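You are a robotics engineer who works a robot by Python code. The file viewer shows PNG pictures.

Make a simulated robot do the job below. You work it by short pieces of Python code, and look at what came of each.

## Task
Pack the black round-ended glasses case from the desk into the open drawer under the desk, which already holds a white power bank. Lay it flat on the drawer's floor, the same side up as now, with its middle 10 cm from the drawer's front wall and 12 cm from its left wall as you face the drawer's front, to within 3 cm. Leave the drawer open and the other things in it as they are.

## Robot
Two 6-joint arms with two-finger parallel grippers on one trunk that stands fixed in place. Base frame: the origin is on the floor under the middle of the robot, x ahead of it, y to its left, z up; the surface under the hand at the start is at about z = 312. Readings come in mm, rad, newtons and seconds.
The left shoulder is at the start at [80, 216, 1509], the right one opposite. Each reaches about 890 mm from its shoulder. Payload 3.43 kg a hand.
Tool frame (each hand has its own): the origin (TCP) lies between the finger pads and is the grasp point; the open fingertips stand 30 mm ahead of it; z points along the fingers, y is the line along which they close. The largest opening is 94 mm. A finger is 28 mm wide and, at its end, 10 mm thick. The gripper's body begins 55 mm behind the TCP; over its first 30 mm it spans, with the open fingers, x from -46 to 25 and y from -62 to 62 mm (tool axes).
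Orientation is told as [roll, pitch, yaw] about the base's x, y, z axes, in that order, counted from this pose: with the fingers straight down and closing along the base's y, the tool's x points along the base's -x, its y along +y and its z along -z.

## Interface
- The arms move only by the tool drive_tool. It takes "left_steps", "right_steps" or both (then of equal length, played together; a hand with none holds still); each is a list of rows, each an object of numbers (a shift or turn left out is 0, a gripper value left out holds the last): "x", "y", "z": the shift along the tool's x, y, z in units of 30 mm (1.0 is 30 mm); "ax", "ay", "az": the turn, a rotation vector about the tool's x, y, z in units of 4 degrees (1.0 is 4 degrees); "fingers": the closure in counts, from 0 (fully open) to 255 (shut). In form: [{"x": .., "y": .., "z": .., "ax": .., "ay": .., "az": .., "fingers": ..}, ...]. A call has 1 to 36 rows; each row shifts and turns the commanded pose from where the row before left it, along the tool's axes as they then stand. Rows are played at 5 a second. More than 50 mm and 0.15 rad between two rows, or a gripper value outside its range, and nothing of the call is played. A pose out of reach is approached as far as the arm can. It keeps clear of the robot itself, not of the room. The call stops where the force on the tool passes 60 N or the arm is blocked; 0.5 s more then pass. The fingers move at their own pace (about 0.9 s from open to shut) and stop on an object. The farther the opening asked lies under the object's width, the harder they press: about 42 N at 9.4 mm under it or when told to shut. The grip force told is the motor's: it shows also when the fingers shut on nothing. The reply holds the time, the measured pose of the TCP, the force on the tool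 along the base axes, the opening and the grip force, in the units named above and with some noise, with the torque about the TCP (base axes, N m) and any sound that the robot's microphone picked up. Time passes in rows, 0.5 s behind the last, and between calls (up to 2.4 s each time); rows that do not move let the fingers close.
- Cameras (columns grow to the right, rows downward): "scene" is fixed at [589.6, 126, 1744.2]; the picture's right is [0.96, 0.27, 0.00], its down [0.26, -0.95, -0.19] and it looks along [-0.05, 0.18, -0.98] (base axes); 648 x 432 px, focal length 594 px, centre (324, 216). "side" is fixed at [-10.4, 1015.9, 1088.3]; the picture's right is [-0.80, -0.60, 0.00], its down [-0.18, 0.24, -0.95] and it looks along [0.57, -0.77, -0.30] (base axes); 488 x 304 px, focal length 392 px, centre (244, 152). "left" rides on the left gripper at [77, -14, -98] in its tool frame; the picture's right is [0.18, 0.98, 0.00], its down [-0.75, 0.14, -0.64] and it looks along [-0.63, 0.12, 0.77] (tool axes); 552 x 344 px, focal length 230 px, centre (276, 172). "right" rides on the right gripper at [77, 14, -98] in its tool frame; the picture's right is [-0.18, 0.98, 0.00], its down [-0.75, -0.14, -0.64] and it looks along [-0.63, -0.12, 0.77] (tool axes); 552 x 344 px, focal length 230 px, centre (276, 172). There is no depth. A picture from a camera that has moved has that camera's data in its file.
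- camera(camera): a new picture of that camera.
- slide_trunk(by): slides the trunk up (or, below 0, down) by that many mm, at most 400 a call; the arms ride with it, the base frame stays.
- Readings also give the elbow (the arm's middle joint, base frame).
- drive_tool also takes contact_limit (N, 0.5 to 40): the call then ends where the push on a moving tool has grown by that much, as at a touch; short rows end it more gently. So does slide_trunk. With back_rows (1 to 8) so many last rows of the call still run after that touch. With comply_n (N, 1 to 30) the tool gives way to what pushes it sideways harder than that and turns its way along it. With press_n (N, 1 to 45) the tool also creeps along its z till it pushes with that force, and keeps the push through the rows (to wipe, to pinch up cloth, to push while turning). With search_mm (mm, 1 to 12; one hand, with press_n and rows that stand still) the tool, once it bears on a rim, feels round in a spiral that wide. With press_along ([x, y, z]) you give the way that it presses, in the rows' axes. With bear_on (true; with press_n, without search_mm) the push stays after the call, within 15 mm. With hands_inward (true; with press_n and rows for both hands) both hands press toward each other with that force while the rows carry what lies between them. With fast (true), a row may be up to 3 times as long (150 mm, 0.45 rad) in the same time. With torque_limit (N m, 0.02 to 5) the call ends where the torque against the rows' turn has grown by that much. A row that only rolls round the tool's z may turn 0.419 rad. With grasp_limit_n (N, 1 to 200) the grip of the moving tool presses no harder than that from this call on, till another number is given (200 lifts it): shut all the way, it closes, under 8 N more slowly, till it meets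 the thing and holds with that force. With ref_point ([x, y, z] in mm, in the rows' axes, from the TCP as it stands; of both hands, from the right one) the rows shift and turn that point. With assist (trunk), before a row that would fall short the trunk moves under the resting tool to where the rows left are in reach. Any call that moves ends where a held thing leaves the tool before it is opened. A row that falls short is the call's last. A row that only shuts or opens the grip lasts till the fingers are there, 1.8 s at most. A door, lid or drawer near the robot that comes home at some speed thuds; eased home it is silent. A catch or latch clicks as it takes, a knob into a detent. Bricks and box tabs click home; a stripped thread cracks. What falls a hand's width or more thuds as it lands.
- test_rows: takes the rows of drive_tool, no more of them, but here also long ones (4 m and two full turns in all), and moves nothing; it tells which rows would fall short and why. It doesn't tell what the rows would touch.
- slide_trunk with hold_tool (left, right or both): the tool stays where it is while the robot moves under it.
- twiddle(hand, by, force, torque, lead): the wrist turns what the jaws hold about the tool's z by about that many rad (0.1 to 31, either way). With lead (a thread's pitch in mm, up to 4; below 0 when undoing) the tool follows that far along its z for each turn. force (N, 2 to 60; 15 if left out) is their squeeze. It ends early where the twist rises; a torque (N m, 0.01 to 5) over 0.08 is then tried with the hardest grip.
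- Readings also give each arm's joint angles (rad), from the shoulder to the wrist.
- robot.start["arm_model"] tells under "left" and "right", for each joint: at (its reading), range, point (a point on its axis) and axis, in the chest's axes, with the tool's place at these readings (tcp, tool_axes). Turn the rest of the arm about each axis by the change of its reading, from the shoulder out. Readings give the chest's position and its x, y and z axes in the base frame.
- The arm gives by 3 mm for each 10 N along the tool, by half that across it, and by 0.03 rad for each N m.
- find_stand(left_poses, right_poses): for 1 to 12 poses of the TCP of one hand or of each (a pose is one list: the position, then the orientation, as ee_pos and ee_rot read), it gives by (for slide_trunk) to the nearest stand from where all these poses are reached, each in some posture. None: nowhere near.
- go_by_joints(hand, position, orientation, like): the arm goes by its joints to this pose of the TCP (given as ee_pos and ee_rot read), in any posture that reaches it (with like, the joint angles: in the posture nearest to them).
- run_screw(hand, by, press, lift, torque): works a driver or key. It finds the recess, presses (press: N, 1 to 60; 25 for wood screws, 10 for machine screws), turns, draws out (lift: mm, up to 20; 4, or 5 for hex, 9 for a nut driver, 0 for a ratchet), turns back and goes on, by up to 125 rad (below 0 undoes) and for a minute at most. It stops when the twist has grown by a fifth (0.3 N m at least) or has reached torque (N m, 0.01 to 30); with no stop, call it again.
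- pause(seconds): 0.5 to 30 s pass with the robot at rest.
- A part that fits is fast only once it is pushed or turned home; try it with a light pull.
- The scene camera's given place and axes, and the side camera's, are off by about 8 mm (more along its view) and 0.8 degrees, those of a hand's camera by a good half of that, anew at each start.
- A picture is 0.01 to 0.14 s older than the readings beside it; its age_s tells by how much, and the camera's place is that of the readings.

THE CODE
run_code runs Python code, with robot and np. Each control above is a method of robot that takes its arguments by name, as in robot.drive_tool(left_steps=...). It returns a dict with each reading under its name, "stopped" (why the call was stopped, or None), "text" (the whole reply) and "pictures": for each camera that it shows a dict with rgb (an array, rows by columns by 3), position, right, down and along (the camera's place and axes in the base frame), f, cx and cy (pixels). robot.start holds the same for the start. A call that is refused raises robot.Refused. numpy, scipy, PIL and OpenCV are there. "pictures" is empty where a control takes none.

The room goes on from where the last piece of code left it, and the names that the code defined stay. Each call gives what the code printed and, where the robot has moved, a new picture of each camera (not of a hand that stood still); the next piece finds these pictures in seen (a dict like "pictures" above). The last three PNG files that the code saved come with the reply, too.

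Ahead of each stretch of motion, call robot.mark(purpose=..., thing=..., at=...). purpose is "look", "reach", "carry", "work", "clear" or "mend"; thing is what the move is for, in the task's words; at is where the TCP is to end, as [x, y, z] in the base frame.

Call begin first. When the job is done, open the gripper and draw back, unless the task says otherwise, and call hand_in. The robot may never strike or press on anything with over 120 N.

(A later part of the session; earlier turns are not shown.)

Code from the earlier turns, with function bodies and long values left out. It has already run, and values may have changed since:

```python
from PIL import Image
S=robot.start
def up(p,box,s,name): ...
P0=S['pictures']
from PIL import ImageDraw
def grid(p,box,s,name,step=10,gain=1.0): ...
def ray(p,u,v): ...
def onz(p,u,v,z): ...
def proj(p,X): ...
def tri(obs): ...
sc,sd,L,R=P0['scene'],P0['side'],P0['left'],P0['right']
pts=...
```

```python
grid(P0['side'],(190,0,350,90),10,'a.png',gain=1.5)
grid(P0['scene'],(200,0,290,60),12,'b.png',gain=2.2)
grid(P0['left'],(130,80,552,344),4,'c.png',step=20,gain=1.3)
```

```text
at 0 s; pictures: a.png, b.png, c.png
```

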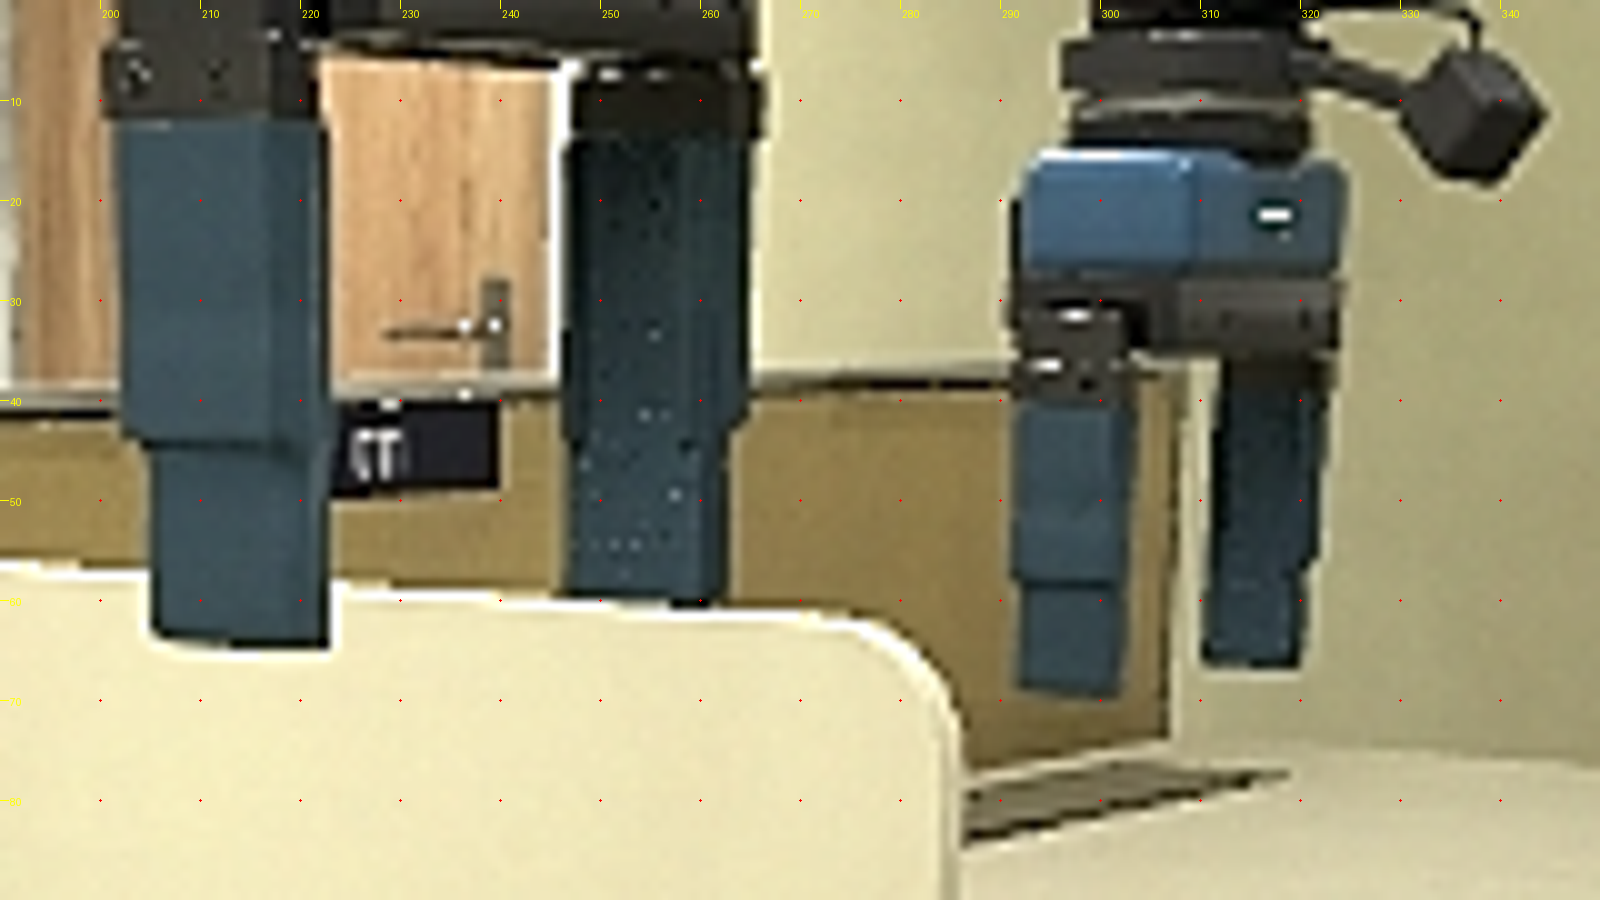

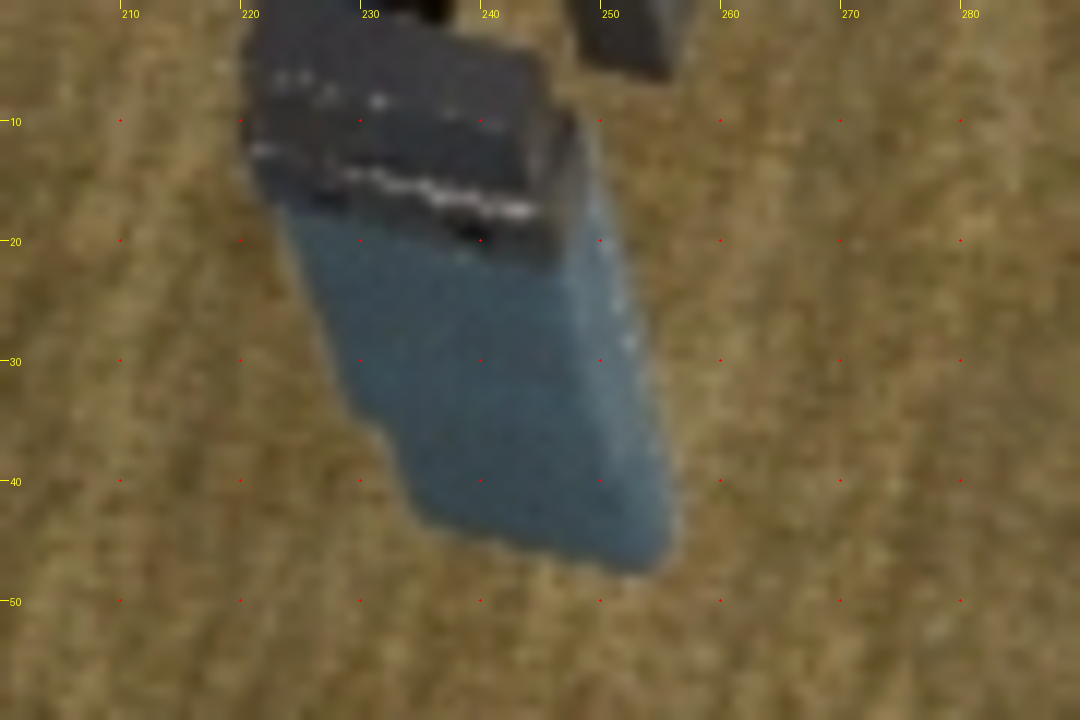

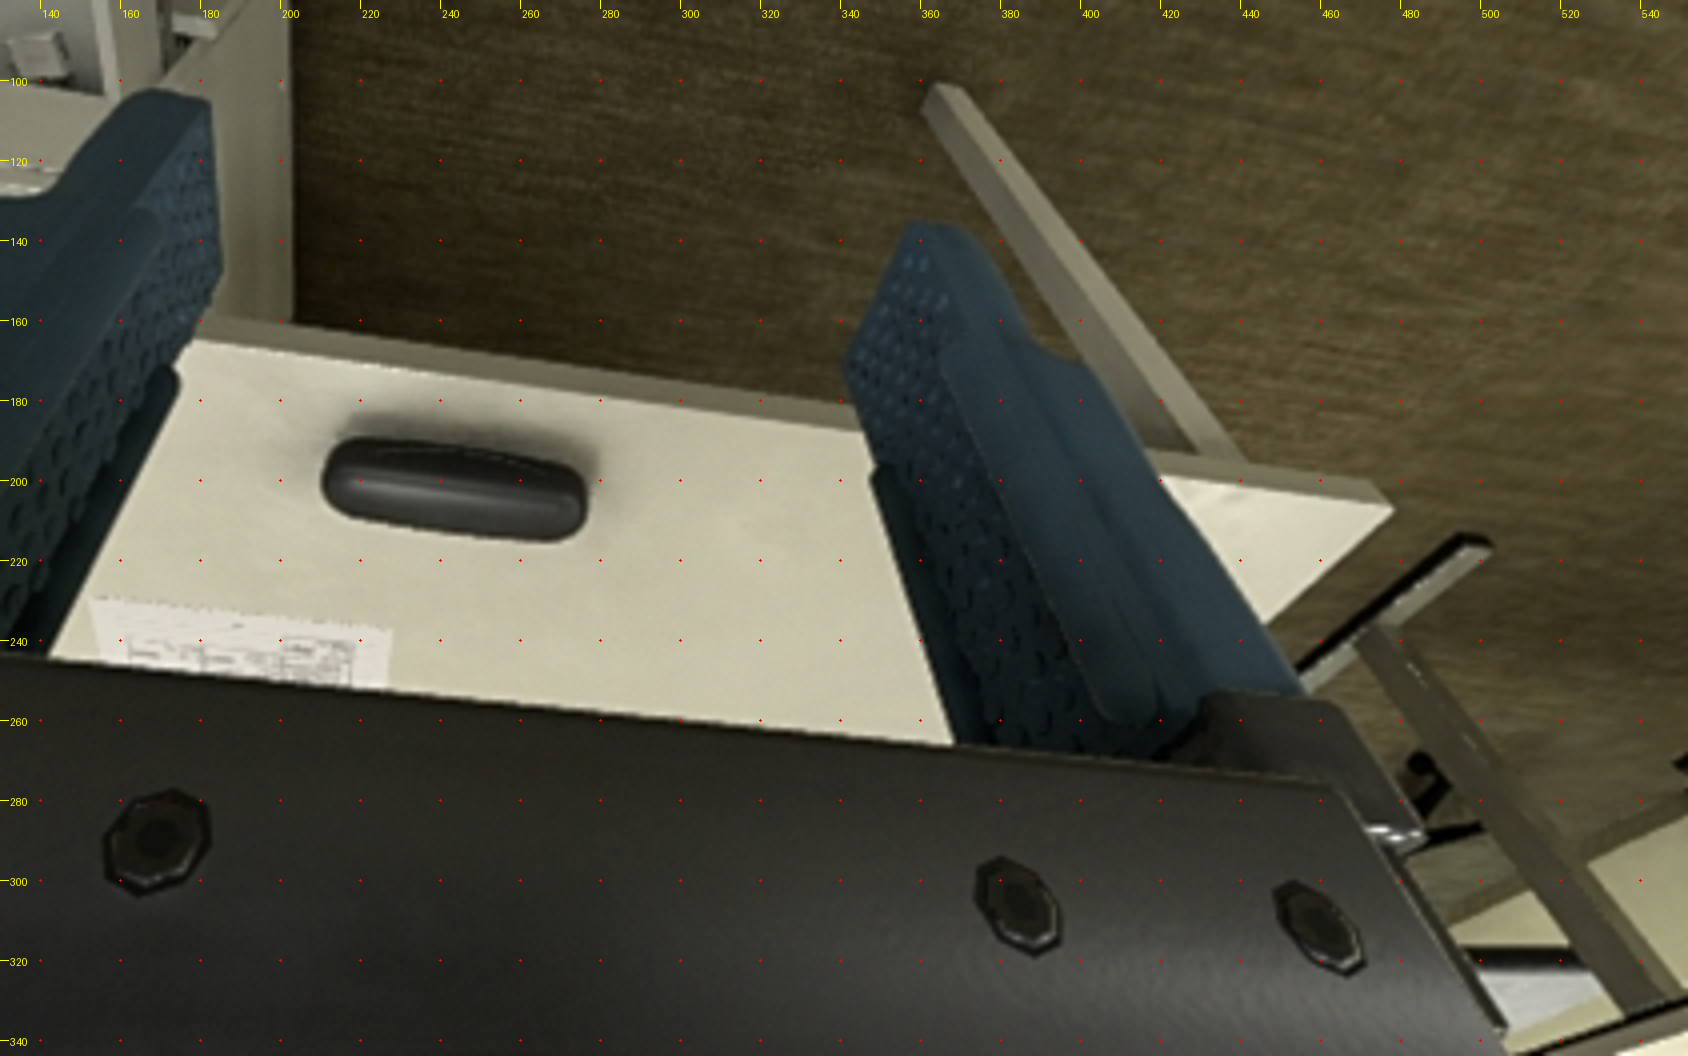

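```python
from scipy.optimize import least_squares
from scipy.spatial.transform import Rotation as Rot
cams={'sc':sc,'sd':sd,'L':L,'R':R}
nm={id(v):k for k,v in cams.items()}
pts['paper a'].append((L,227.5,237.3)); pts['paper b'].append((L,152.3,229))
obs=[(k,nm[id(p)],u,v) for k,o in pts.items() for p,u,v in o]
lp=np.array(S['left_ee_pos']);rp=np.array(S['right_ee_pos'])
known=[(lp+[0,52,-30],'sd',214,64.3),(lp+[0,-52,-30],'sd',254.6,60),(rp+[0,52,-30],'sd',296.8,69.3),(rp+[0,-52,-30],'sd',315,66.5),
 (lp+[0,-57,-30],'sc',244.5,46),
 (lp+[-14,-47,-30],'L',182.5,105),(lp+[14,-47,-30],'L',185.7,147),(lp+[-14,47,-30],'L',357.5,135.5),(lp+[14,47,-30],'L',340,171),
 (rp+[-14,-47,-30],'R',202.7,129.5),(rp+[14,-47,-30],'R',217.3,163),(rp+[-14,47,-30],'R',360.5,102),(rp+[14,47,-30],'R',358.7,142)]
for X,c,u,v in known: print(c,(proj(cams[c],X)-[u,v]).round(1))
def adj(p,q):
    r=Rot.from_rotvec(q[3:6]); o=dict(p); o['position']=np.array(p['position'])+q[:3]
    for a in('right','down','along'): o[a]=r.apply(p[a])
    o['k']=q[6]; o['f']=p['f']*(1+q[7]); return o
def projd(p,X):
    d=np.array(X,float)-np.array(p['position']); z=d@np.array(p['along'])
    x=(d@np.array(p['right']))/z;y=(d@np.array(p['down']))/z; s=1+p.get('k',0)*(x*x+y*y)
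    return np.stack([p['cx']+p['f']*x*s,p['cy']+p['f']*y*s],-1)
def rayd(p,u,v):
    xd=(u-p['cx'])/p['f'];yd=(v-p['cy'])/p['f'];x,y=xd,yd
    for i in range(20):
        s=1+p.get('k',0)*(x*x+y*y);x=xd/s;y=yd/s
    d=np.array(p['along'])+np.array(p['right'])*x+np.array(p['down'])*y
    return np.array(p['position'],float),d/np.linalg.norm(d)
def onzd(p,u,v,z):
    o,d=rayd(p,u,v); return o+d*(z-o[2])/d[2]
keys=list(pts);ck=list(cams)
edge=[('sc',440,80),('sc',411,198),('sc',382,310),('sc',352.7,431),('sd',48.5,220),('sd',190,166),('sd',308,121),('L',0,140.3),('L',100,154),('L',180,164.7),('L',300,181.3),('L',478,207),('R',214,153),('R',358,130.7),('R',552,100.5)]
def res(x,ks=0.03):
    C={c:adj(cams[c],x[8*i:8*i+8]) for i,c in enumerate(ck)}
    X=dict(zip(keys,x[35:].reshape(-1,3))); r=[]
    for k,c,u,v in obs: r+=list((projd(C[c],X[k])-[u,v])/0.7)
    for Y,c,u,v in known: r+=list((projd(C[c],Y)-[u,v])/(0.8 if c[0]=='s' else 3))
    for i,c in enumerate(ck):
        q=x[8*i:8*i+8]; s=1 if c[0]=='s' else .55
        r+=list(q[:3]/(6*s))+list(q[3:6]/(np.radians(.6)*s))+[q[6]/ks,q[7]/0.005]
    ex,sl,zd=x[32:35]
    for c,u,v in edge:
        o,d=rayd(C[c],u,v); a=np.array([ex,0,zd]);b=np.array([sl,1,0]); n=np.cross(a-o,b);n/=np.linalg.norm(n)
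        r.append(n@d*C[c]['f']/0.7)
    r+=[(X['paper a'][2]-zd)/.5,(X['paper b'][2]-zd)/.5]
    r+=[(X[k][2]-X['pb front left'][2])/.5 for k in('pb front right','pb back left','pb back right')]+[(X['pb front left'][2]-325)/4]
    r+=[(X[k][2]-X['handle left end'][2])/.5 for k in('handle left root','handle right root')]
    return np.array(r)
x0=np.r_[np.zeros(32),660,0,750,np.concatenate([tri(pts[k])[0] for k in keys])]
for ks in(1e-5,0.04):
    sol=least_squares(res,x0,x_scale='jac',kwargs={'ks':ks});x=sol.x
    print('cost',sol.cost,len(sol.fun)-len(x))
    for i,c in enumerate(ck): print(c,x[8*i:8*i+3].round(1),np.degrees(x[8*i+3:8*i+6]).round(2),x[8*i+6:8*i+8].round(4))
    print(x[32:35])
    for k,X in zip(keys,x[35:].reshape(-1,3)): print(k,X.round(1))
C={c:adj(cams[c],x[8*i:8*i+8]) for i,c in enumerate(ck)}; Q={c:x[8*i:8*i+8] for i,c in enumerate(ck)}
```

```text
sd [2.  5.1]
sd [1.4 4.4]
sd [1.2 2.5]
sd [1.1 2.1]
sc [-9.4 -7. ]
L [18.4 -3.7]
L [16.2 -5.4]
L [-4.1 -7.7]
L [-2.3 -8.6]
R [-7.4  1. ]
R [-5.9  1.9]
R [-12.8   2. ]
R [-11.5   2. ]
cost 27.033882569090164 86
sc [-3.7 -1.1 -4.1] [ 0.43  1.11 -0.51] [0.     0.0041]
sd [ 0.6 -2.3 -5.6] [-0.19  0.44 -0.13] [-0.      0.0009]
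L [  2.4   3.9 -12.3] [0.16 0.   0.13] [0.     0.0055]
R [ 0.9 -5.5 -1.5] [-0.17 -0.14  0.06] [0.     0.0008]
[6.50419752e+02 1.64402145e-03 7.47140053e+02]
front top outer left [349.6 221.2 455.6]
front top inner left [366.6 221.2 454. ]
pb front left [501.4 -34.8 322.7]
pb front right [ 500.3 -101.1  322.7]
pb back left [638.3 -35.7 322.6]
pb back right [ 639.3 -102.2  322.7]
handle left end [632.1  96.1 514.3]
handle left root [668.9  75.2 514.3]
handle right root [668.8 -52.6 514.3]
case [725.2 504.3 766. ]
paper a [903.6 471.5 747.2]
paper b [901.4 260.2 747.2]
cab top left [669.4 220.6 596.6]
drawer handle left [312.4  76.4 368.6]
cost 26.483797734898335 86
sc [-3.9 -1.2 -3.1] [ 0.41  1.1  -0.52] [0.0197 0.0033]
sd [ 1.4 -3.1 -5.6] [-0.18  0.46 -0.14] [-0.0165  0.002 ]
L [  2.4   4.  -12.1] [0.13 0.02 0.11] [0.0019 0.0051]
R [ 0.9 -5.5 -1.3] [-0.17 -0.11  0.06] [0.0057 0.0004]
[6.50389743e+02 1.86394265e-03 7.47139965e+02]
front top outer left [349.5 220.9 455.4]
front top inner left [366.5 221.  453.8]
pb front left [501.6 -34.8 322.7]
pb front right [ 500.5 -100.9  322.7]
pb back left [638.2 -35.8 322.6]
pb back right [ 639.2 -102.2  322.7]
handle left end [632.1  95.9 514.5]
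handle left root [668.6  75.1 514.5]
handle right root [668.6 -52.4 514.4]
case [725.3 504.1 766.1]
paper a [903.2 471.3 747.2]
paper b [901.  260.1 747.2]
cab top left [669.2 220.4 596.8]
drawer handle left [312.2  76.1 367.8]
at 0 s; pictures: none, as the robot has not moved
```

```python
cs,cd,cl,cr=C['sc'],C['sd'],C['L'],C['R']
def ony(p,u,v,y):
    o,d=rayd(p,u,v); return o+d*(y-o[1])/d[1]
def onx(p,u,v,x):
    o,d=rayd(p,u,v); return o+d*(x-o[0])/d[0]
print('floor left line',[onzd(cr,*q,312).round(1) for q in[(324.3,5),(326.5,55),(327.5,80)]],[onzd(cs,*q,312).round(1) for q in[(258,294.5),(320,311.5),(375,327)]])
print('floor front line',[onzd(cs,*q,312).round(1) for q in[(255.5,296),(250,315),(246,330)]])
print('floor right line',[onzd(cr,*q,312).round(1) for q in[(211,22),(233,98)]],[onzd(cl,*q,312).round(1) for q in[(47,13),(68,70)]],[onzd(cd,*q,312).round(1) for q in[(290,240),(330,254.5)]])
for z in (400,410,420,430):
    print(z,'left top inner',onzd(cr,332.3,10,z).round(1),onzd(cs,250,291,z).round(1),onzd(cl,143,15,z).round(1),onzd(cd,280,269.5,z).round(1),'outer',onzd(cr,337.7,10,z).round(1),onzd(cs,257,286,z).round(1))
print('panel bottom',onx(cs,258,277,366.5))
print('front right top',onzd(cd,370,223.5,455))
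import cv2
def mask(p,box,th):
    g=cv2.resize(p['rgb'].astype(np.float32).mean(2)[box[1]:box[3],box[0]:box[2]],None,fx=8,fy=8,interpolation=cv2.INTER_CUBIC)
    m=(g<th).astype(np.uint8); m=cv2.morphologyEx(m,cv2.MORPH_OPEN,cv2.getStructuringElement(cv2.MORPH_ELLIPSE,(49,49)))
    c=max(cv2.findContours(m,cv2.RETR_EXTERNAL,cv2.CHAIN_APPROX_NONE)[0],key=cv2.contourArea)[:,0,:]
    return (c+.5)/8+box[:2]
c=mask(sc,(441,90,500,195),62)
W=np.array([onzd(cs,u,v,766) for u,v in c])
print(cv2.minAreaRect(W[:,:2].astype(np.float32)))
m=cv2.moments(W[:,:2].astype(np.float32)); print(m['m10']/m['m00'],m['m01']/m['m00'],np.degrees(.5*np.arctan2(2*m['mu11'],m['mu20']-m['mu02'])))
print('loop',onzd(cs,446,135,766),onzd(cs,453,137,766))
```

```text
floor left line [array([503.8, 174.8, 312. ]), array([633.2, 175.3, 312. ]), array([711.2, 175.2, 312. ])] [array([383.5, 178.1, 312. ]), array([537.1, 177.7, 312. ]), array([671.6, 176.6, 312. ])]
floor front line [array([378.7, 173.1, 312. ]), array([378.7, 126.8, 312. ]), array([379.6,  90.9, 312. ])]
floor right line [array([ 483.7, -150. ,  312. ]), array([ 712.8, -155.8,  312. ])] [array([ 510.1, -150.8,  312. ]), array([ 674.3, -151.2,  312. ])] [array([ 628.1, -153.6,  312. ]), array([ 463.8, -152.9,  312. ])]
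400 left top inner [508.6 180.6 400. ] [376.4 177.7 400. ] [445.4 167.5 400. ] [493.7 144.3 400. ] outer [511.1 193.9 400. ] [388.4 192.5 400. ]
410 left top inner [507.4 178.8 410. ] [377.9 177.3 410. ] [443.5 172.  410. ] [486.4 157.  410. ] outer [509.8 191.9 410. ] [389.9 192.  410. ]
420 left top inner [506.1 177.1 420. ] [379.5 176.9 420. ] [441.6 176.5 420. ] [479.  169.7 420. ] outer [508.6 190.  420. ] [391.4 191.4 420. ]
430 left top inner [504.9 175.3 430. ] [381.  176.5 430. ] [439.7 181.  430. ] [471.6 182.4 430. ] outer [507.3 188.  430. ] [392.8 190.9 430. ]
panel bottom [366.5        220.46514838 277.28010432]
front right top [ 348.80324667 -193.66004779  455.        ]
((722.7371215820312, 505.1653137207031), (164.50682067871094, 67.23876190185547), 89.7715072631836)
724.2330294621942 504.8108992270582 89.35516160399543
loop [682.9532345 505.3470665 766.       ] [695.27301876 504.85746834 766.        ]
at 0 s; pictures: none, as the robot has not moved
```

```python
R0=np.diag([-1.,1,-1])
def Rof(rpy): return Rot.from_euler('xyz',rpy).as_matrix()@R0
def rpyof(M): return Rot.from_matrix(M@R0).as_euler('xyz')
def Rg(tx,ty,yaw=0):
    return (Rot.from_euler('z',yaw,degrees=True)*Rot.from_euler('y',-ty,degrees=True)*Rot.from_euler('x',tx,degrees=True)*Rot.from_euler('z',-90,degrees=True)).as_matrix()@R0
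def pose(r,h): return np.array(r[h+'_ee_pos'],float),Rof(r[h+'_ee_rot'])
def rows_from(p,M,poses,fingers=None):
    out=[]
    for i,(q,N) in enumerate(poses):
        d=M.T@(q-p)/30; a=np.degrees(Rot.from_matrix(M.T@N).as_rotvec())/4
        row=dict(zip(('x','y','z','ax','ay','az'),map(float,np.r_[d,a])))
        if fingers is not None: row['fingers']=fingers
        out.append(row); p,M=q,N
    return out
def line(p,M,q,N,n,smooth=True):
    rv=Rot.from_matrix(M.T@N).as_rotvec(); o=[]
    for i in range(1,n+1):
        t=i/n; s=t*t*(3-2*t) if smooth else t
        o.append((p+(np.array(q,float)-p)*s,M@Rot.from_rotvec(rv*s).as_matrix()))
    return o
AM=S['arm_model']
def fk(h,q):
    m=AM[h];T=np.eye(3);t=np.zeros(3);P=[]
    for i in range(7):
        pt=np.array(m['point'][i]);P.append(T@pt+t)
        r=Rot.from_rotvec(np.array(m['axis'][i])*(q[i]-m['at'][i])).as_matrix()
        t=t+T@(pt-r@pt);T=T@r
    return T@np.array(m['tcp'])+t,T@np.array(m['tool_axes']).T,P
def ik(h,p,M,cz,q0):
    def f(x):
        q=np.insert(x,2,0);a,B,_=fk(h,q)
        return np.r_[a+[0,0,cz]-p,200*Rot.from_matrix(B.T@M).as_rotvec()]
    s=least_squares(f,np.delete(q0,2));return np.insert(s.x,2,0),np.linalg.norm(s.fun)
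pl,Ml=pose(S,'left');pr,Mr=pose(S,'right')
G=Rg(28,3)
q=np.array(S['left_joint angles'])
for p,M in line(pl,Ml,[680,450,1065],G,10):
    q,e=ik('left',p,M,1507,q);print(p.round(),q.round(2),round(e,1))
for p,cz in[([680,450,865],1307),([680,450,865],1207),([680,450,865],1107),([720,475,820],1107),([723,490,784],1107)]:
    q,e=ik('left',np.array(p),G,cz,q);print(p,cz,q.round(2),round(e,1))
rl=rows_from(pl,Ml,line(pl,Ml,[680,450,1065],G,20)); rr=rows_from(pr,Mr,line(pr,Mr,[480,-300,1008],Mr,20))
print(robot.test_rows(left_steps=rl,right_steps=rr)['text'])
print(robot.test_rows(left_steps=rows_from(pl,Ml,[(np.array(p,float),G) for p in([680,450,1065],[680,450,1265],[720,475,1220],[723,490,1184])]))['text'])
print(robot.find_stand(left_poses=[[723,490,784,*rpyof(G)]])['text'])
print(robot.find_stand(left_poses=[[723,490,784,*rpyof(G)],[476,45,349,*rpyof(G)]])['text'])
```

```text
[ 386.  510. 1059.] [ 0.76  0.24  0.    1.77 -0.02 -2.01 -0.81] 0.0
[ 409.  505. 1060.] [ 0.69  0.27  0.    1.72 -0.06 -1.99 -0.88] 0.0
[ 443.  498. 1060.] [ 0.61  0.32  0.    1.64 -0.13 -1.95 -0.99] 0.0
[ 484.  490. 1061.] [ 0.52  0.39  0.    1.53 -0.2  -1.9  -1.12] 0.0
[ 529.  481. 1062.] [ 0.43  0.47  0.    1.4  -0.27 -1.83 -1.27] 0.0
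[ 574.  472. 1063.] [ 0.36  0.56  0.    1.25 -0.34 -1.73 -1.42] 0.0
[ 615.  463. 1064.] [ 0.3   0.64  0.    1.08 -0.39 -1.63 -1.55] 0.0
[ 649.  456. 1064.] [ 0.26  0.72  0.    0.93 -0.43 -1.52 -1.66] 0.0
[ 672.  452. 1065.] [ 0.24  0.79  0.    0.8  -0.46 -1.44 -1.72] 0.0
[ 680.  450. 1065.] [ 0.23  0.82  0.    0.74 -0.47 -1.41 -1.75] 0.0
[680, 450, 865] 1307 [ 0.23  0.82  0.    0.74 -0.47 -1.41 -1.75] 0.0
[680, 450, 865] 1207 [ 0.23  0.83  0.    1.04 -0.47 -1.68 -1.88] 0.0
[680, 450, 865] 1107 [ 0.23  0.93  0.    1.16 -0.49 -1.88 -1.99] 0.0
[720, 475, 820] 1107 [ 0.25  1.06  0.    0.75 -0.46 -1.62 -1.88] 0.0
[723, 490, 784] 1107 [ 0.27  1.09  0.    0.57 -0.46 -1.48 -1.83] 0.0
every row is in reach
every row is in reach
by: None
by: None
at 0 s; pictures: scene, side
```

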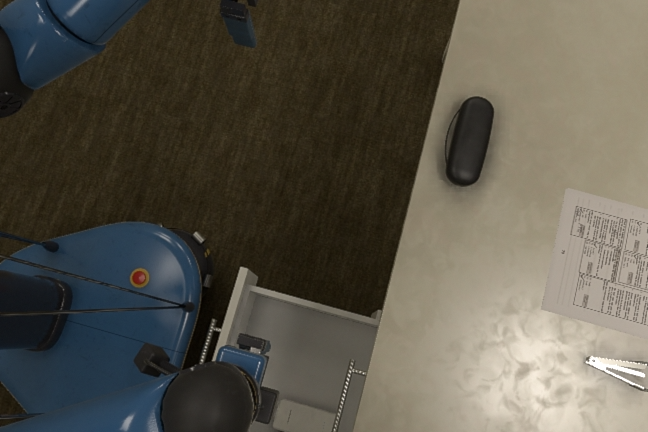

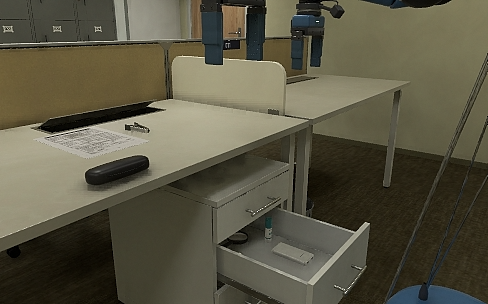

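```python
print(rpyof(G))
for p,M in[(pl,Ml),([680,450,1065],G),([680,450,865],G),([700,470,820],G),([710,480,800],G),([723,490,784],Rg(30,5)),([723,490,784],Rg(30,10)),([476,45,349],G),([476,45,549],G)]:
    print(p,robot.find_stand(left_poses=[[*map(float,p),*rpyof(M)]])['text'])
path=[([723,490,784],G),([718,487,815],G),([650,450,825],G),([590,390,820],G),([540,320,790],G),([500,200,700],G),([480,90,590],G),([476,48,500],G)]
q=np.array([0.27,1.09,0,.57,-.46,-1.48,-1.83])
for p,M in path:
    q,e=ik('left',np.array(p),M,1107,q);print(p,q.round(2),round(e,1),(fk('left',q)[2][3]+[0,0,1107]).round())
print(robot.test_rows(left_steps=rows_from(pl,Ml,[(np.array([680,450,1065.]),G)]+[(np.array(p,float)+[0,0,400],M) for p,M in path]),right_steps=rows_from(pr,Mr,[(np.array([480,-300,1008.]),Mr)]*9))['text'])
```

```text
[ 0.05928592  0.48796364 -1.54297598]
[ 377.7  511.7 1058.9] by: 0.0
[680, 450, 1065] by: -200.0
[680, 450, 865] by: -400.0
[700, 470, 820] by: -500.0
[710, 480, 800] by: -500.0
[723, 490, 784] by: None
[723, 490, 784] by: -500.0
[476, 45, 349] by: None
[476, 45, 549] by: None
[723, 490, 784] [ 0.27  1.09  0.    0.57 -0.46 -1.48 -1.83] 0.0 [406. 307. 973.]
[718, 487, 815] [ 0.27  1.06  0.    0.73 -0.46 -1.59 -1.89] 0.0 [402. 305. 963.]
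[650, 450, 825] [ 0.24  0.79  0.    1.3  -0.49 -1.88 -2.  ] 0.0 [355. 284. 879.]
[590, 390, 820] [ 0.16  0.6   0.    1.65 -0.54 -2.05 -2.02] 0.0 [313. 252. 830.]
[540, 320, 790] [ 0.02  0.43  0.    1.84 -0.58 -2.13 -1.93] 0.0 [265. 219. 793.]
[500, 200, 700] [-0.27  0.25  0.    1.8  -0.56 -2.07 -1.56] 0.0 [203. 182. 766.]
[480, 90, 590] [-0.52  0.26  0.    1.44 -0.47 -1.88 -1.15] 0.0 [192. 152. 767.]
[476, 48, 500] [-0.6   0.37  0.    0.99 -0.43 -1.61 -0.92] 0.0 [216. 123. 782.]
left hand would fall short: row 5, 6, 7, 8 (row 5: joint 5 at its end (1 is at the shoulder); short by 22.0 mm and 0.0 rad; no clear posture reaches the last pose from here; it does with the tool turned by [0.0, -0.227, -0.122] rad about the base axes; with assist the robot looks for a place from which the rows are in reach)
at 0 s; pictures: scene, side
```

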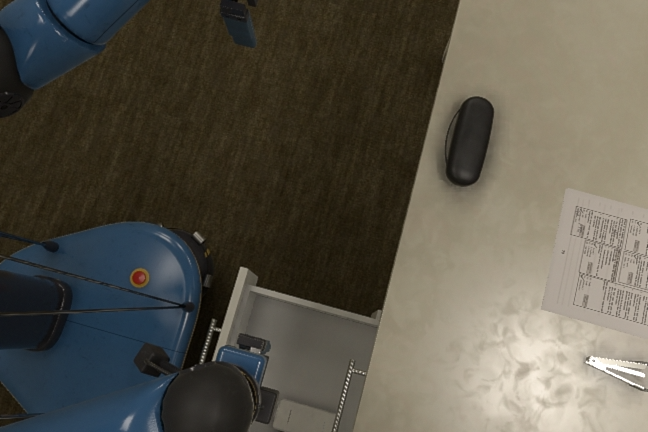

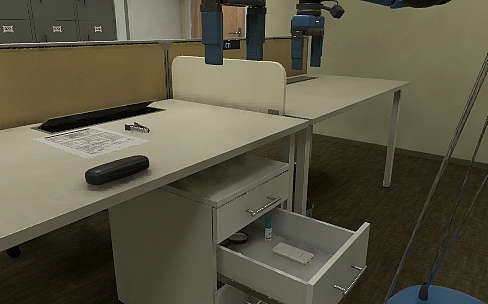

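```python
def tst(p,M,cz,rp=[480,-300,1008.]):
    P=np.array(p,float)+[0,0,1507-cz]
    q,e=ik('left',np.array(p,float),M,cz,np.array([-.5,.4,0,1,-.4,-1.6,-.9]))
    t=robot.test_rows(left_steps=rows_from(pl,Ml,[(np.array([600,400,1030.]),M),(P,M)]),right_steps=rows_from(pr,Mr,[(np.array(rp,float),Mr)]*2))['text']
    print(p,cz,q.round(2),round(e,1),t)
tst([476,48,500],G,1107)
tst([476,48,500],G,1107,[380,-510,1008.])
tst([476,48,349],G,987)
tst([476,48,349],Rg(28,3,-20),987)
tst([476,48,349],Rg(20,3),987)
tst([476,55,349],Rg(10,3),987)
tst([476,57,349],Rg(0,3),987)
tst([470,57,349],Rg(28,3,-90),987)
```

```text
[476, 48, 500] 1107 [-0.6   0.37  0.    0.99 -0.43 -1.61 -0.92] 0.0 every row is in reach
[476, 48, 500] 1107 [-0.6   0.37  0.    0.99 -0.43 -1.61 -0.92] 0.0 every row is in reach
[476, 48, 349] 987 [-0.6   0.42  0.    0.81 -0.43 -1.49 -0.87] 0.0 every row is in reach
[476, 48, 349] 987 [-0.62  0.29  0.    1.   -0.49 -1.41 -1.18] 0.0 every row is in reach
[476, 48, 349] 987 [-0.55  0.34  0.    0.97 -0.32 -1.46 -0.95] 0.0 every row is in reach
[476, 55, 349] 987 [-0.47  0.26  0.    1.13 -0.18 -1.42 -1.07] 0.0 every row is in reach
[476, 57, 349] 987 [-0.39  0.2   0.    1.21 -0.02 -1.37 -1.18] 0.0 every row is in reach
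[470, 57, 349] 987 [-0.47 -0.04  0.    1.42 -0.21 -0.94 -2.57] 0.0 left hand would fall short: row 1, 2 (row 1: joint 6 at its end (1 is at the shoulder); short by 42.0 mm and 0.541 rad; another posture of the arm reaches the last pose; with assist the robot looks for a place from which the rows are in reach)
at 0 s; pictures: scene, side
```

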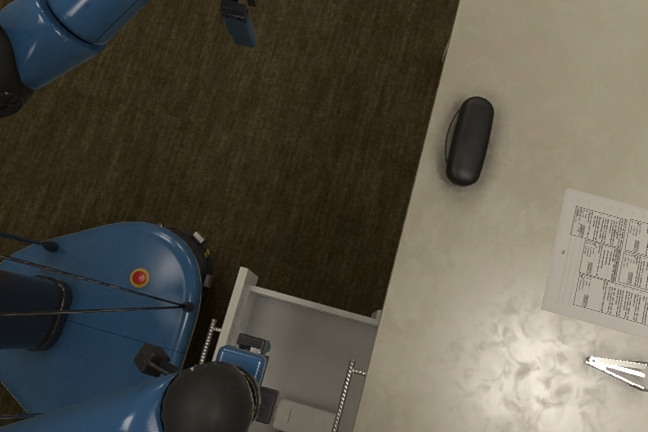

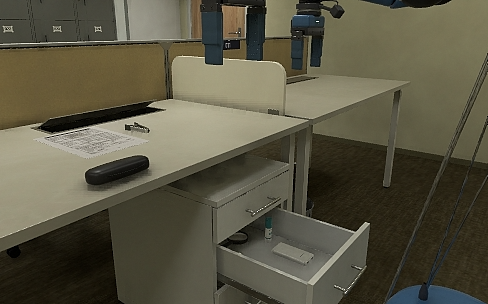

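```python
def trid(obs):
    A=np.zeros((3,3));b=np.zeros(3)
    for p,u,v in obs:
        o,d=rayd(p,u,v);M=np.eye(3)-np.outer(d,d);A+=M;b+=M@o
    X=np.linalg.solve(A,b)
    return X.round(1),[ (projd(p,X)-[u,v]).round(1).tolist() for p,u,v in obs]
A,_=trid([(cs,187,306),(cd,424,286)]);print(A,_)
def pln(p,a,b):
    o,d=rayd(p,*a);_,e=rayd(p,*b);n=np.cross(d,e);return n/np.linalg.norm(n)
for a in[(0,256),(0,314.5)]:
    for b in[(487,55),(487,118)]:
        d=np.cross(pln(cs,(187,306),a),pln(cd,(424,286),b));d/=d[2]
        print(a,b,[(A+d*(z-A[2])).round() for z in(500,660,800,1000)])
grid(sd,(330,0,488,304),4,'a.png',step=20,gain=1.6)
```

```text
[187.5  88.8 446.5] [[-35.5, 0.7], [-31.2, -0.2]]
(0, 256) (487, 55) [array([184.,  89., 500.]), array([172.,  91., 660.]), array([162.,  92., 800.]), array([ 147.,   94., 1000.])]
(0, 256) (487, 118) [array([180.,  89., 500.]), array([157.,  91., 660.]), array([137.,  92., 800.]), array([ 109.,   94., 1000.])]
(0, 314.5) (487, 55) [array([184.,  84., 500.]), array([174.,  70., 660.]), array([165.,  58., 800.]), array([ 152.,   40., 1000.])]
(0, 314.5) (487, 118) [array([180.,  83., 500.]), array([158.,  65., 660.]), array([139.,  50., 800.]), array([ 112.,   28., 1000.])]
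at 0 s; pictures: a.png
```

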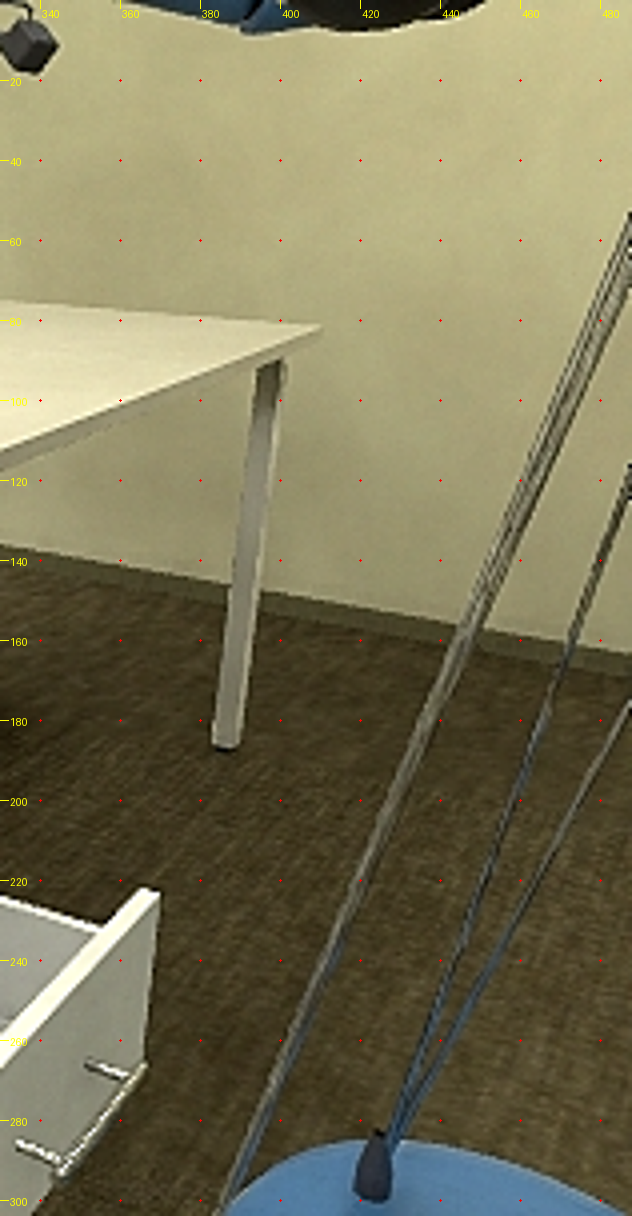

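```python
n=pln(cd,(386,303),(487,58));o,d=rayd(cs,187,306);A=o+d*(n@(cd['position']-o))/(n@d);print(A)
for a in[(0,256),(0,314.5)]:
    d=np.cross(pln(cs,(187,306),a),n);d/=d[2]
    print(a,[(A+d*(z-A[2])).round() for z in(500,660,800,1000)])
print(onzd(cd,424,286,A[2]),onzd(cs,50,246,A[2]))
```

```text
[218.24452842 107.86603142 274.99781896]
(0, 256) [array([175., 110., 500.]), array([144., 112., 660.]), array([117., 113., 800.]), array([  78.,  115., 1000.])]
(0, 314.5) [array([177.,  80., 500.]), array([148.,  60., 660.]), array([122.,  42., 800.]), array([  86.,   17., 1000.])]
[ 157.13555228 -220.97671874  274.99781896] [-158.07476663  161.19230892  274.99781896]
at 0 s; pictures: none, as the robot has not moved
```

```python
robot.mark(purpose='reach',thing='black glasses case',at=[723,490,784])
r=robot.drive_tool(left_steps=rl,right_steps=rr);print(r['text'])
P1=r['pictures'];r1=r
if r['stopped'] is None and np.linalg.norm(np.array(r['left_ee_pos'])-[680,450,1065])<8 and r['right_ee_pos'][1]<-280:
    r=robot.slide_trunk(by=-200);print(r['text'])
```

```text
time: 4.5
left_ee_pos: [680.8, 451.3, 1066.8]
left_ee_rot: [0.058, 0.485, -1.543]
left_force: [-0.8, -0.1, 0.7]
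left_moment: [-0.01, -0.02, -0.01]
left_gripper_width: 93.8
left_grip_force: 0.1
left_joint angles: [0.23, 0.815, 0.0, 0.749, -0.466, -1.412, -1.749]
left_elbow: [365.0, 282.1, 1285.5]
right_ee_pos: [479.6, -300.0, 1009.6]
right_ee_rot: [-0.001, 0.0, -0.001]
right_force: [0.2, -0.1, -0.7]
right_moment: [0.01, -0.01, 0.0]
right_gripper_width: 94.0
right_grip_force: 0.0
right_joint angles: [0.208, 0.159, 0.0, 1.707, 0.0, -1.866, -0.208]
right_elbow: [169.4, -233.5, 1158.6]
left joints allow a turn about the tool's z of: [1.222, -4.712]
right joints allow a turn about the tool's z of: [3.142, -2.793]
trunk travel left (down, up): [-840.0, 0.0]
chest position: [-0.3, 0.3, 1507.3]
chest axes: [[1.0, 0.0, -0.0002], [0.0, 1.0, -0.0001], [0.0002, 0.0001, 1.0]]
time: 7.5
left_ee_pos: [679.8, 450.1, 866.5]
left_ee_rot: [0.058, 0.485, -1.543]
left_force: [-0.3, 0.6, 0.7]
left_moment: [-0.01, -0.04, -0.01]
left_gripper_width: 93.8
left_grip_force: 0.1
left_joint angles: [0.23, 0.813, 0.0, 0.75, -0.466, -1.414, -1.749]
left_elbow: [360.3, 280.9, 1088.0]
right_ee_pos: [480.1, -301.5, 809.1]
right_ee_rot: [-0.001, 0.0, -0.001]
right_force: [0.3, -0.3, -0.3]
right_moment: [-0.01, 0.0, 0.0]
right_gripper_width: 94.0
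right_grip_force: 0.0
right_joint angles: [0.208, 0.161, 0.0, 1.709, 0.0, -1.869, -0.208]
right_elbow: [172.3, -232.9, 957.4]
trunk travel left (down, up): [-640.0, 200.0]
chest position: [-0.7, 0.3, 1308.8]
chest axes: [[1.0, 0.0, 0.0], [0.0, 1.0, 0.0], [0.0, 0.0, 1.0]]
at 7 s; pictures: scene, right, left, side
```

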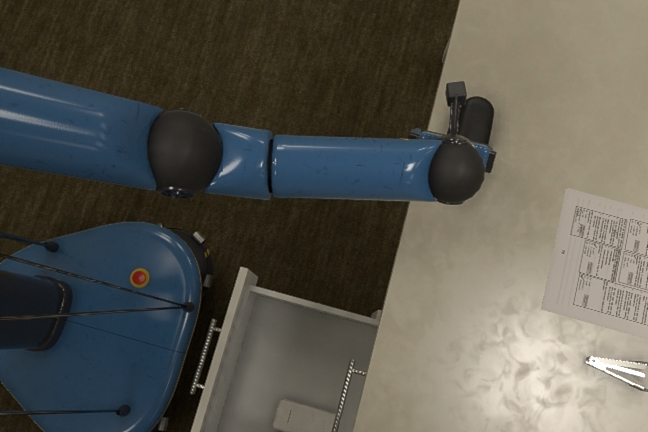

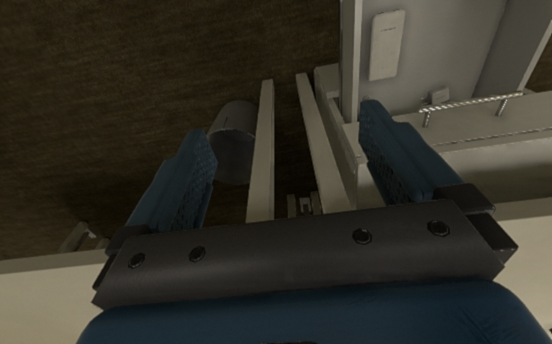

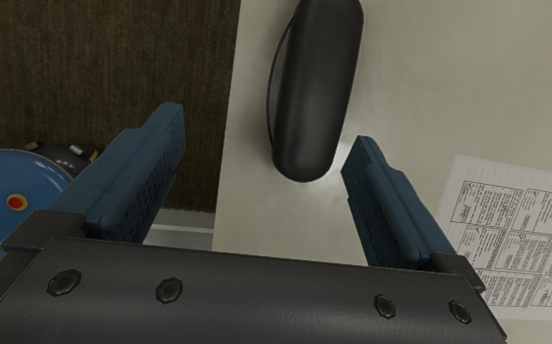

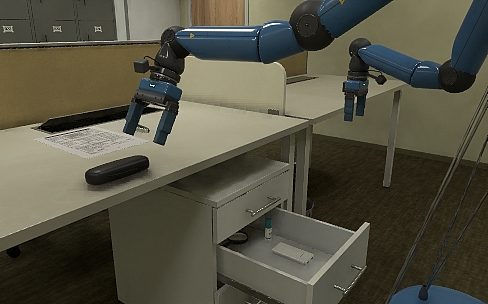

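```python
P2=dict(seen);r2=r
def handcam(p,M,q=None,M0=Ml):
    q=np.array(Q['L'] if q is None else q).copy(); T=M@M0.T
    q[:3]=T@q[:3];q[3:6]=T@q[3:6];return adj(p,q)
p2,M2=pose(r2,'left');c2=handcam(P2['left'],M2)
grid(P2['left'],(200,0,552,260),5,'a.png',gain=1.5)
grid(P2['side'],(70,60,210,200),9,'b.png',gain=1.3)
for cc in(c2,P2['left']):
    print('paper',onzd(cc,456,154.5,747).round(1),'edge',onzd(cc,241,0,747).round(1),onzd(cc,213,250,747).round(1))
    print([onzd(cc,u,v,766).round(1) for u,v in[(283,70),(355.5,78),(269.5,68),(302,182),(272,155),(334,160)]])
```

```text
paper [907.7 474.9 747. ] edge [650.3 573.5 747. ] [652.2 333.4 747. ]
[array([693.5, 521. , 766. ]), array([760.1, 527.1, 766. ]), array([681.7, 520.3, 766. ]), array([729.3, 424.7, 766. ]), array([695.9, 446.6, 766. ]), array([756.7, 450.5, 766. ])]
paper [915.4 471.5 747. ] edge [644.1 575.7 747. ] [645.8 322.  747. ]
[array([689.8, 520.4, 766. ]), array([760.3, 526.7, 766. ]), array([677.4, 519.7, 766. ]), array([727.7, 418.3, 766. ]), array([692.4, 441.5, 766. ]), array([756.7, 445.6, 766. ])]
at 7 s; pictures: a.png, b.png
```

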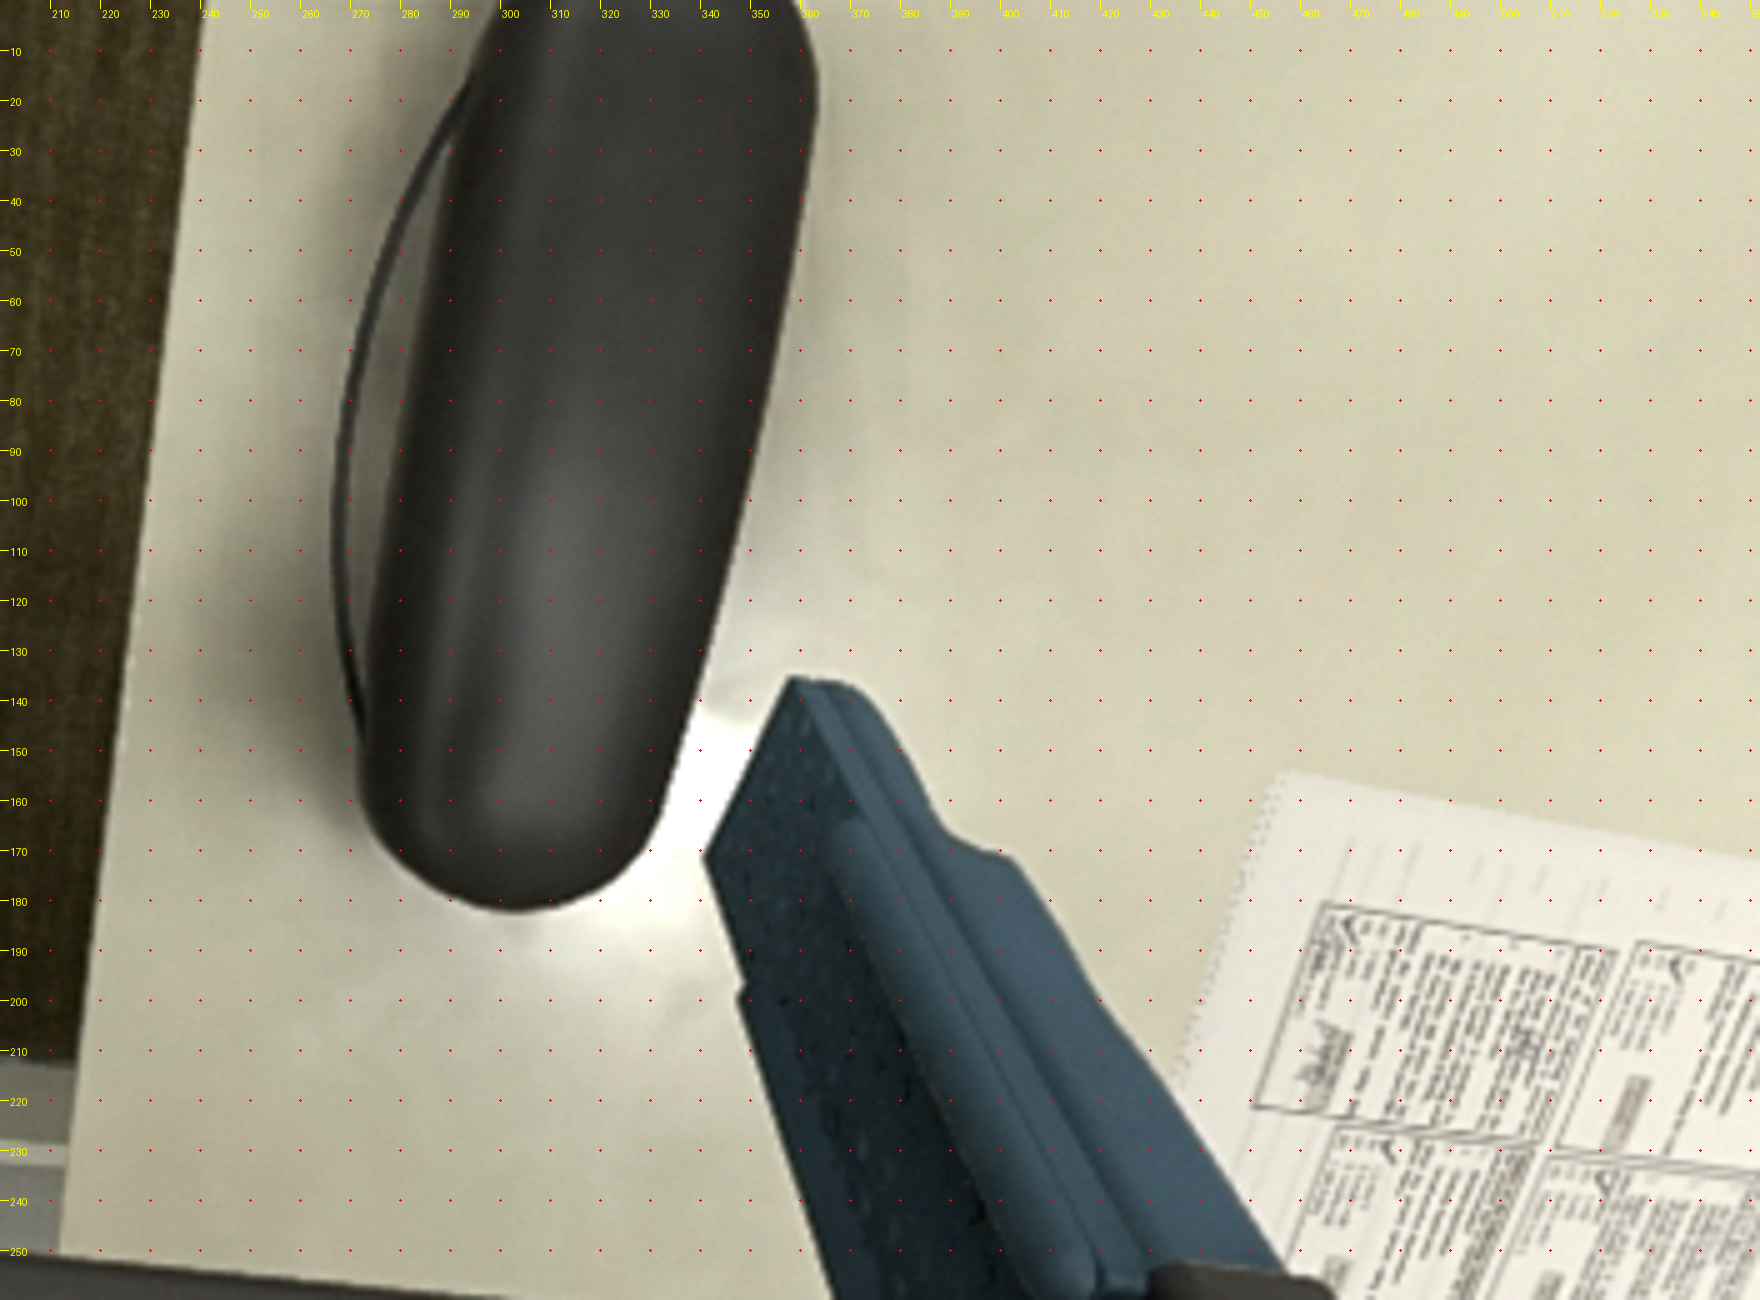

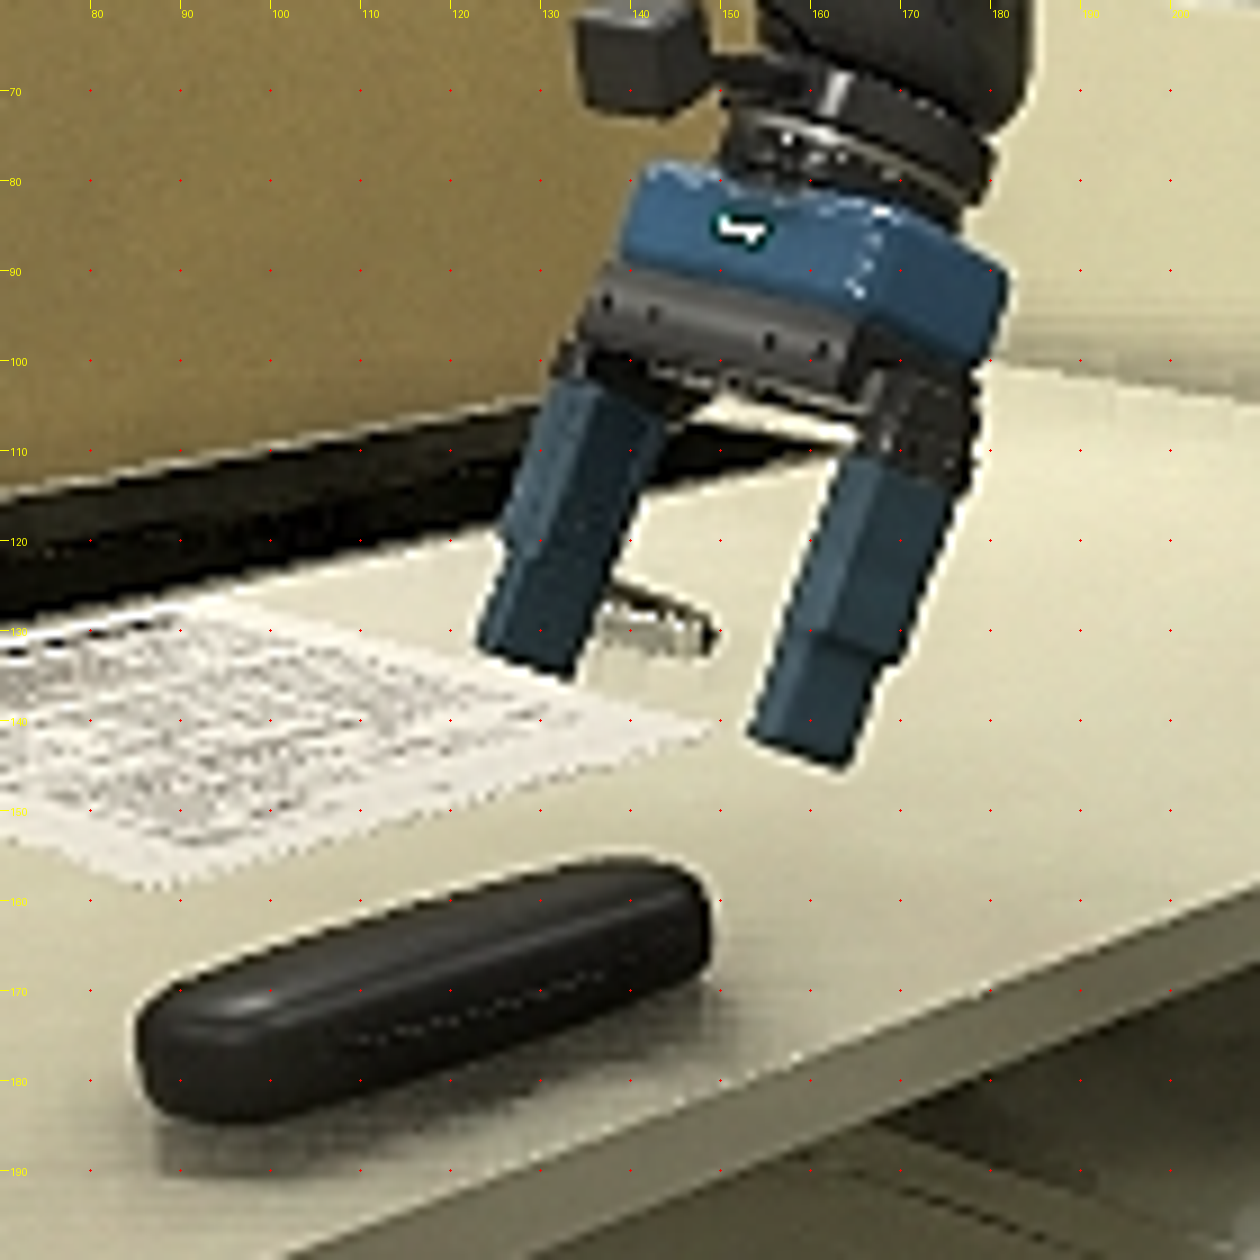

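```python
print(projd(cd,p2+M2@[0,52,30]),projd(cd,p2+M2@[0,-52,30]))
robot.mark(purpose='reach',thing='black glasses case',at=[721.5,492,784])
r=robot.slide_trunk(by=-200,hold_tool='left');print(r['text'])
p,M=pose(r,'left')
def bez(Pts,n,smooth=True):
    Pts=np.array(Pts,float);o=[]
    for i in range(1,n+1):
        t=i/n;s=t*t*(3-2*t) if smooth else t;B=Pts.copy()
        while len(B)>1:B=B[:-1]*(1-s)+B[1:]*s
        o.append(B[0])
    return o
app=bez([p,[722,465,855],[721.5,478,825],[721.5,492,784]],13)
print(np.round(app))
print(robot.test_rows(left_steps=rows_from(p,M,[(a,G) for a in app]))['text'])
```

```text
[126.96931728 133.78967948] [157.37426508 143.80962403]
time: 10.9
left_ee_pos: [679.9, 450.1, 866.3]
left_ee_rot: [0.058, 0.485, -1.543]
left_force: [0.4, 0.4, -0.2]
left_moment: [0.03, 0.01, 0.01]
left_gripper_width: 93.8
left_grip_force: 0.1
left_joint angles: [0.23, 0.93, 0.0, 1.164, -0.485, -1.885, -1.99]
left_elbow: [382.3, 288.8, 920.5]
right_ee_pos: [480.0, -300.4, 608.6]
right_ee_rot: [-0.001, 0.0, -0.001]
right_force: [0.7, 0.3, 0.2]
right_moment: [0.0, -0.01, 0.01]
right_gripper_width: 94.0
right_grip_force: 0.1
right_joint angles: [0.209, 0.161, 0.0, 1.709, 0.0, -1.868, -0.209]
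right_elbow: [171.8, -233.2, 758.9]
trunk travel left (down, up): [-440.0, 400.0]
chest position: [-0.2, 0.1, 1108.6]
chest axes: [[1.0, 0.0, -0.0003], [0.0, 1.0, 0.0], [0.0003, 0.0, 1.0]]
[[682. 451. 866.]
 [687. 453. 864.]
 [695. 456. 861.]
 [702. 460. 856.]
 [709. 464. 849.]
 [714. 469. 841.]
 [718. 474. 831.]
 [720. 478. 821.]
 [721. 483. 810.]
 [721. 486. 800.]
 [721. 489. 792.]
 [722. 491. 786.]
 [722. 492. 784.]]
every row is in reach
at 11 s; pictures: scene, right, side
```

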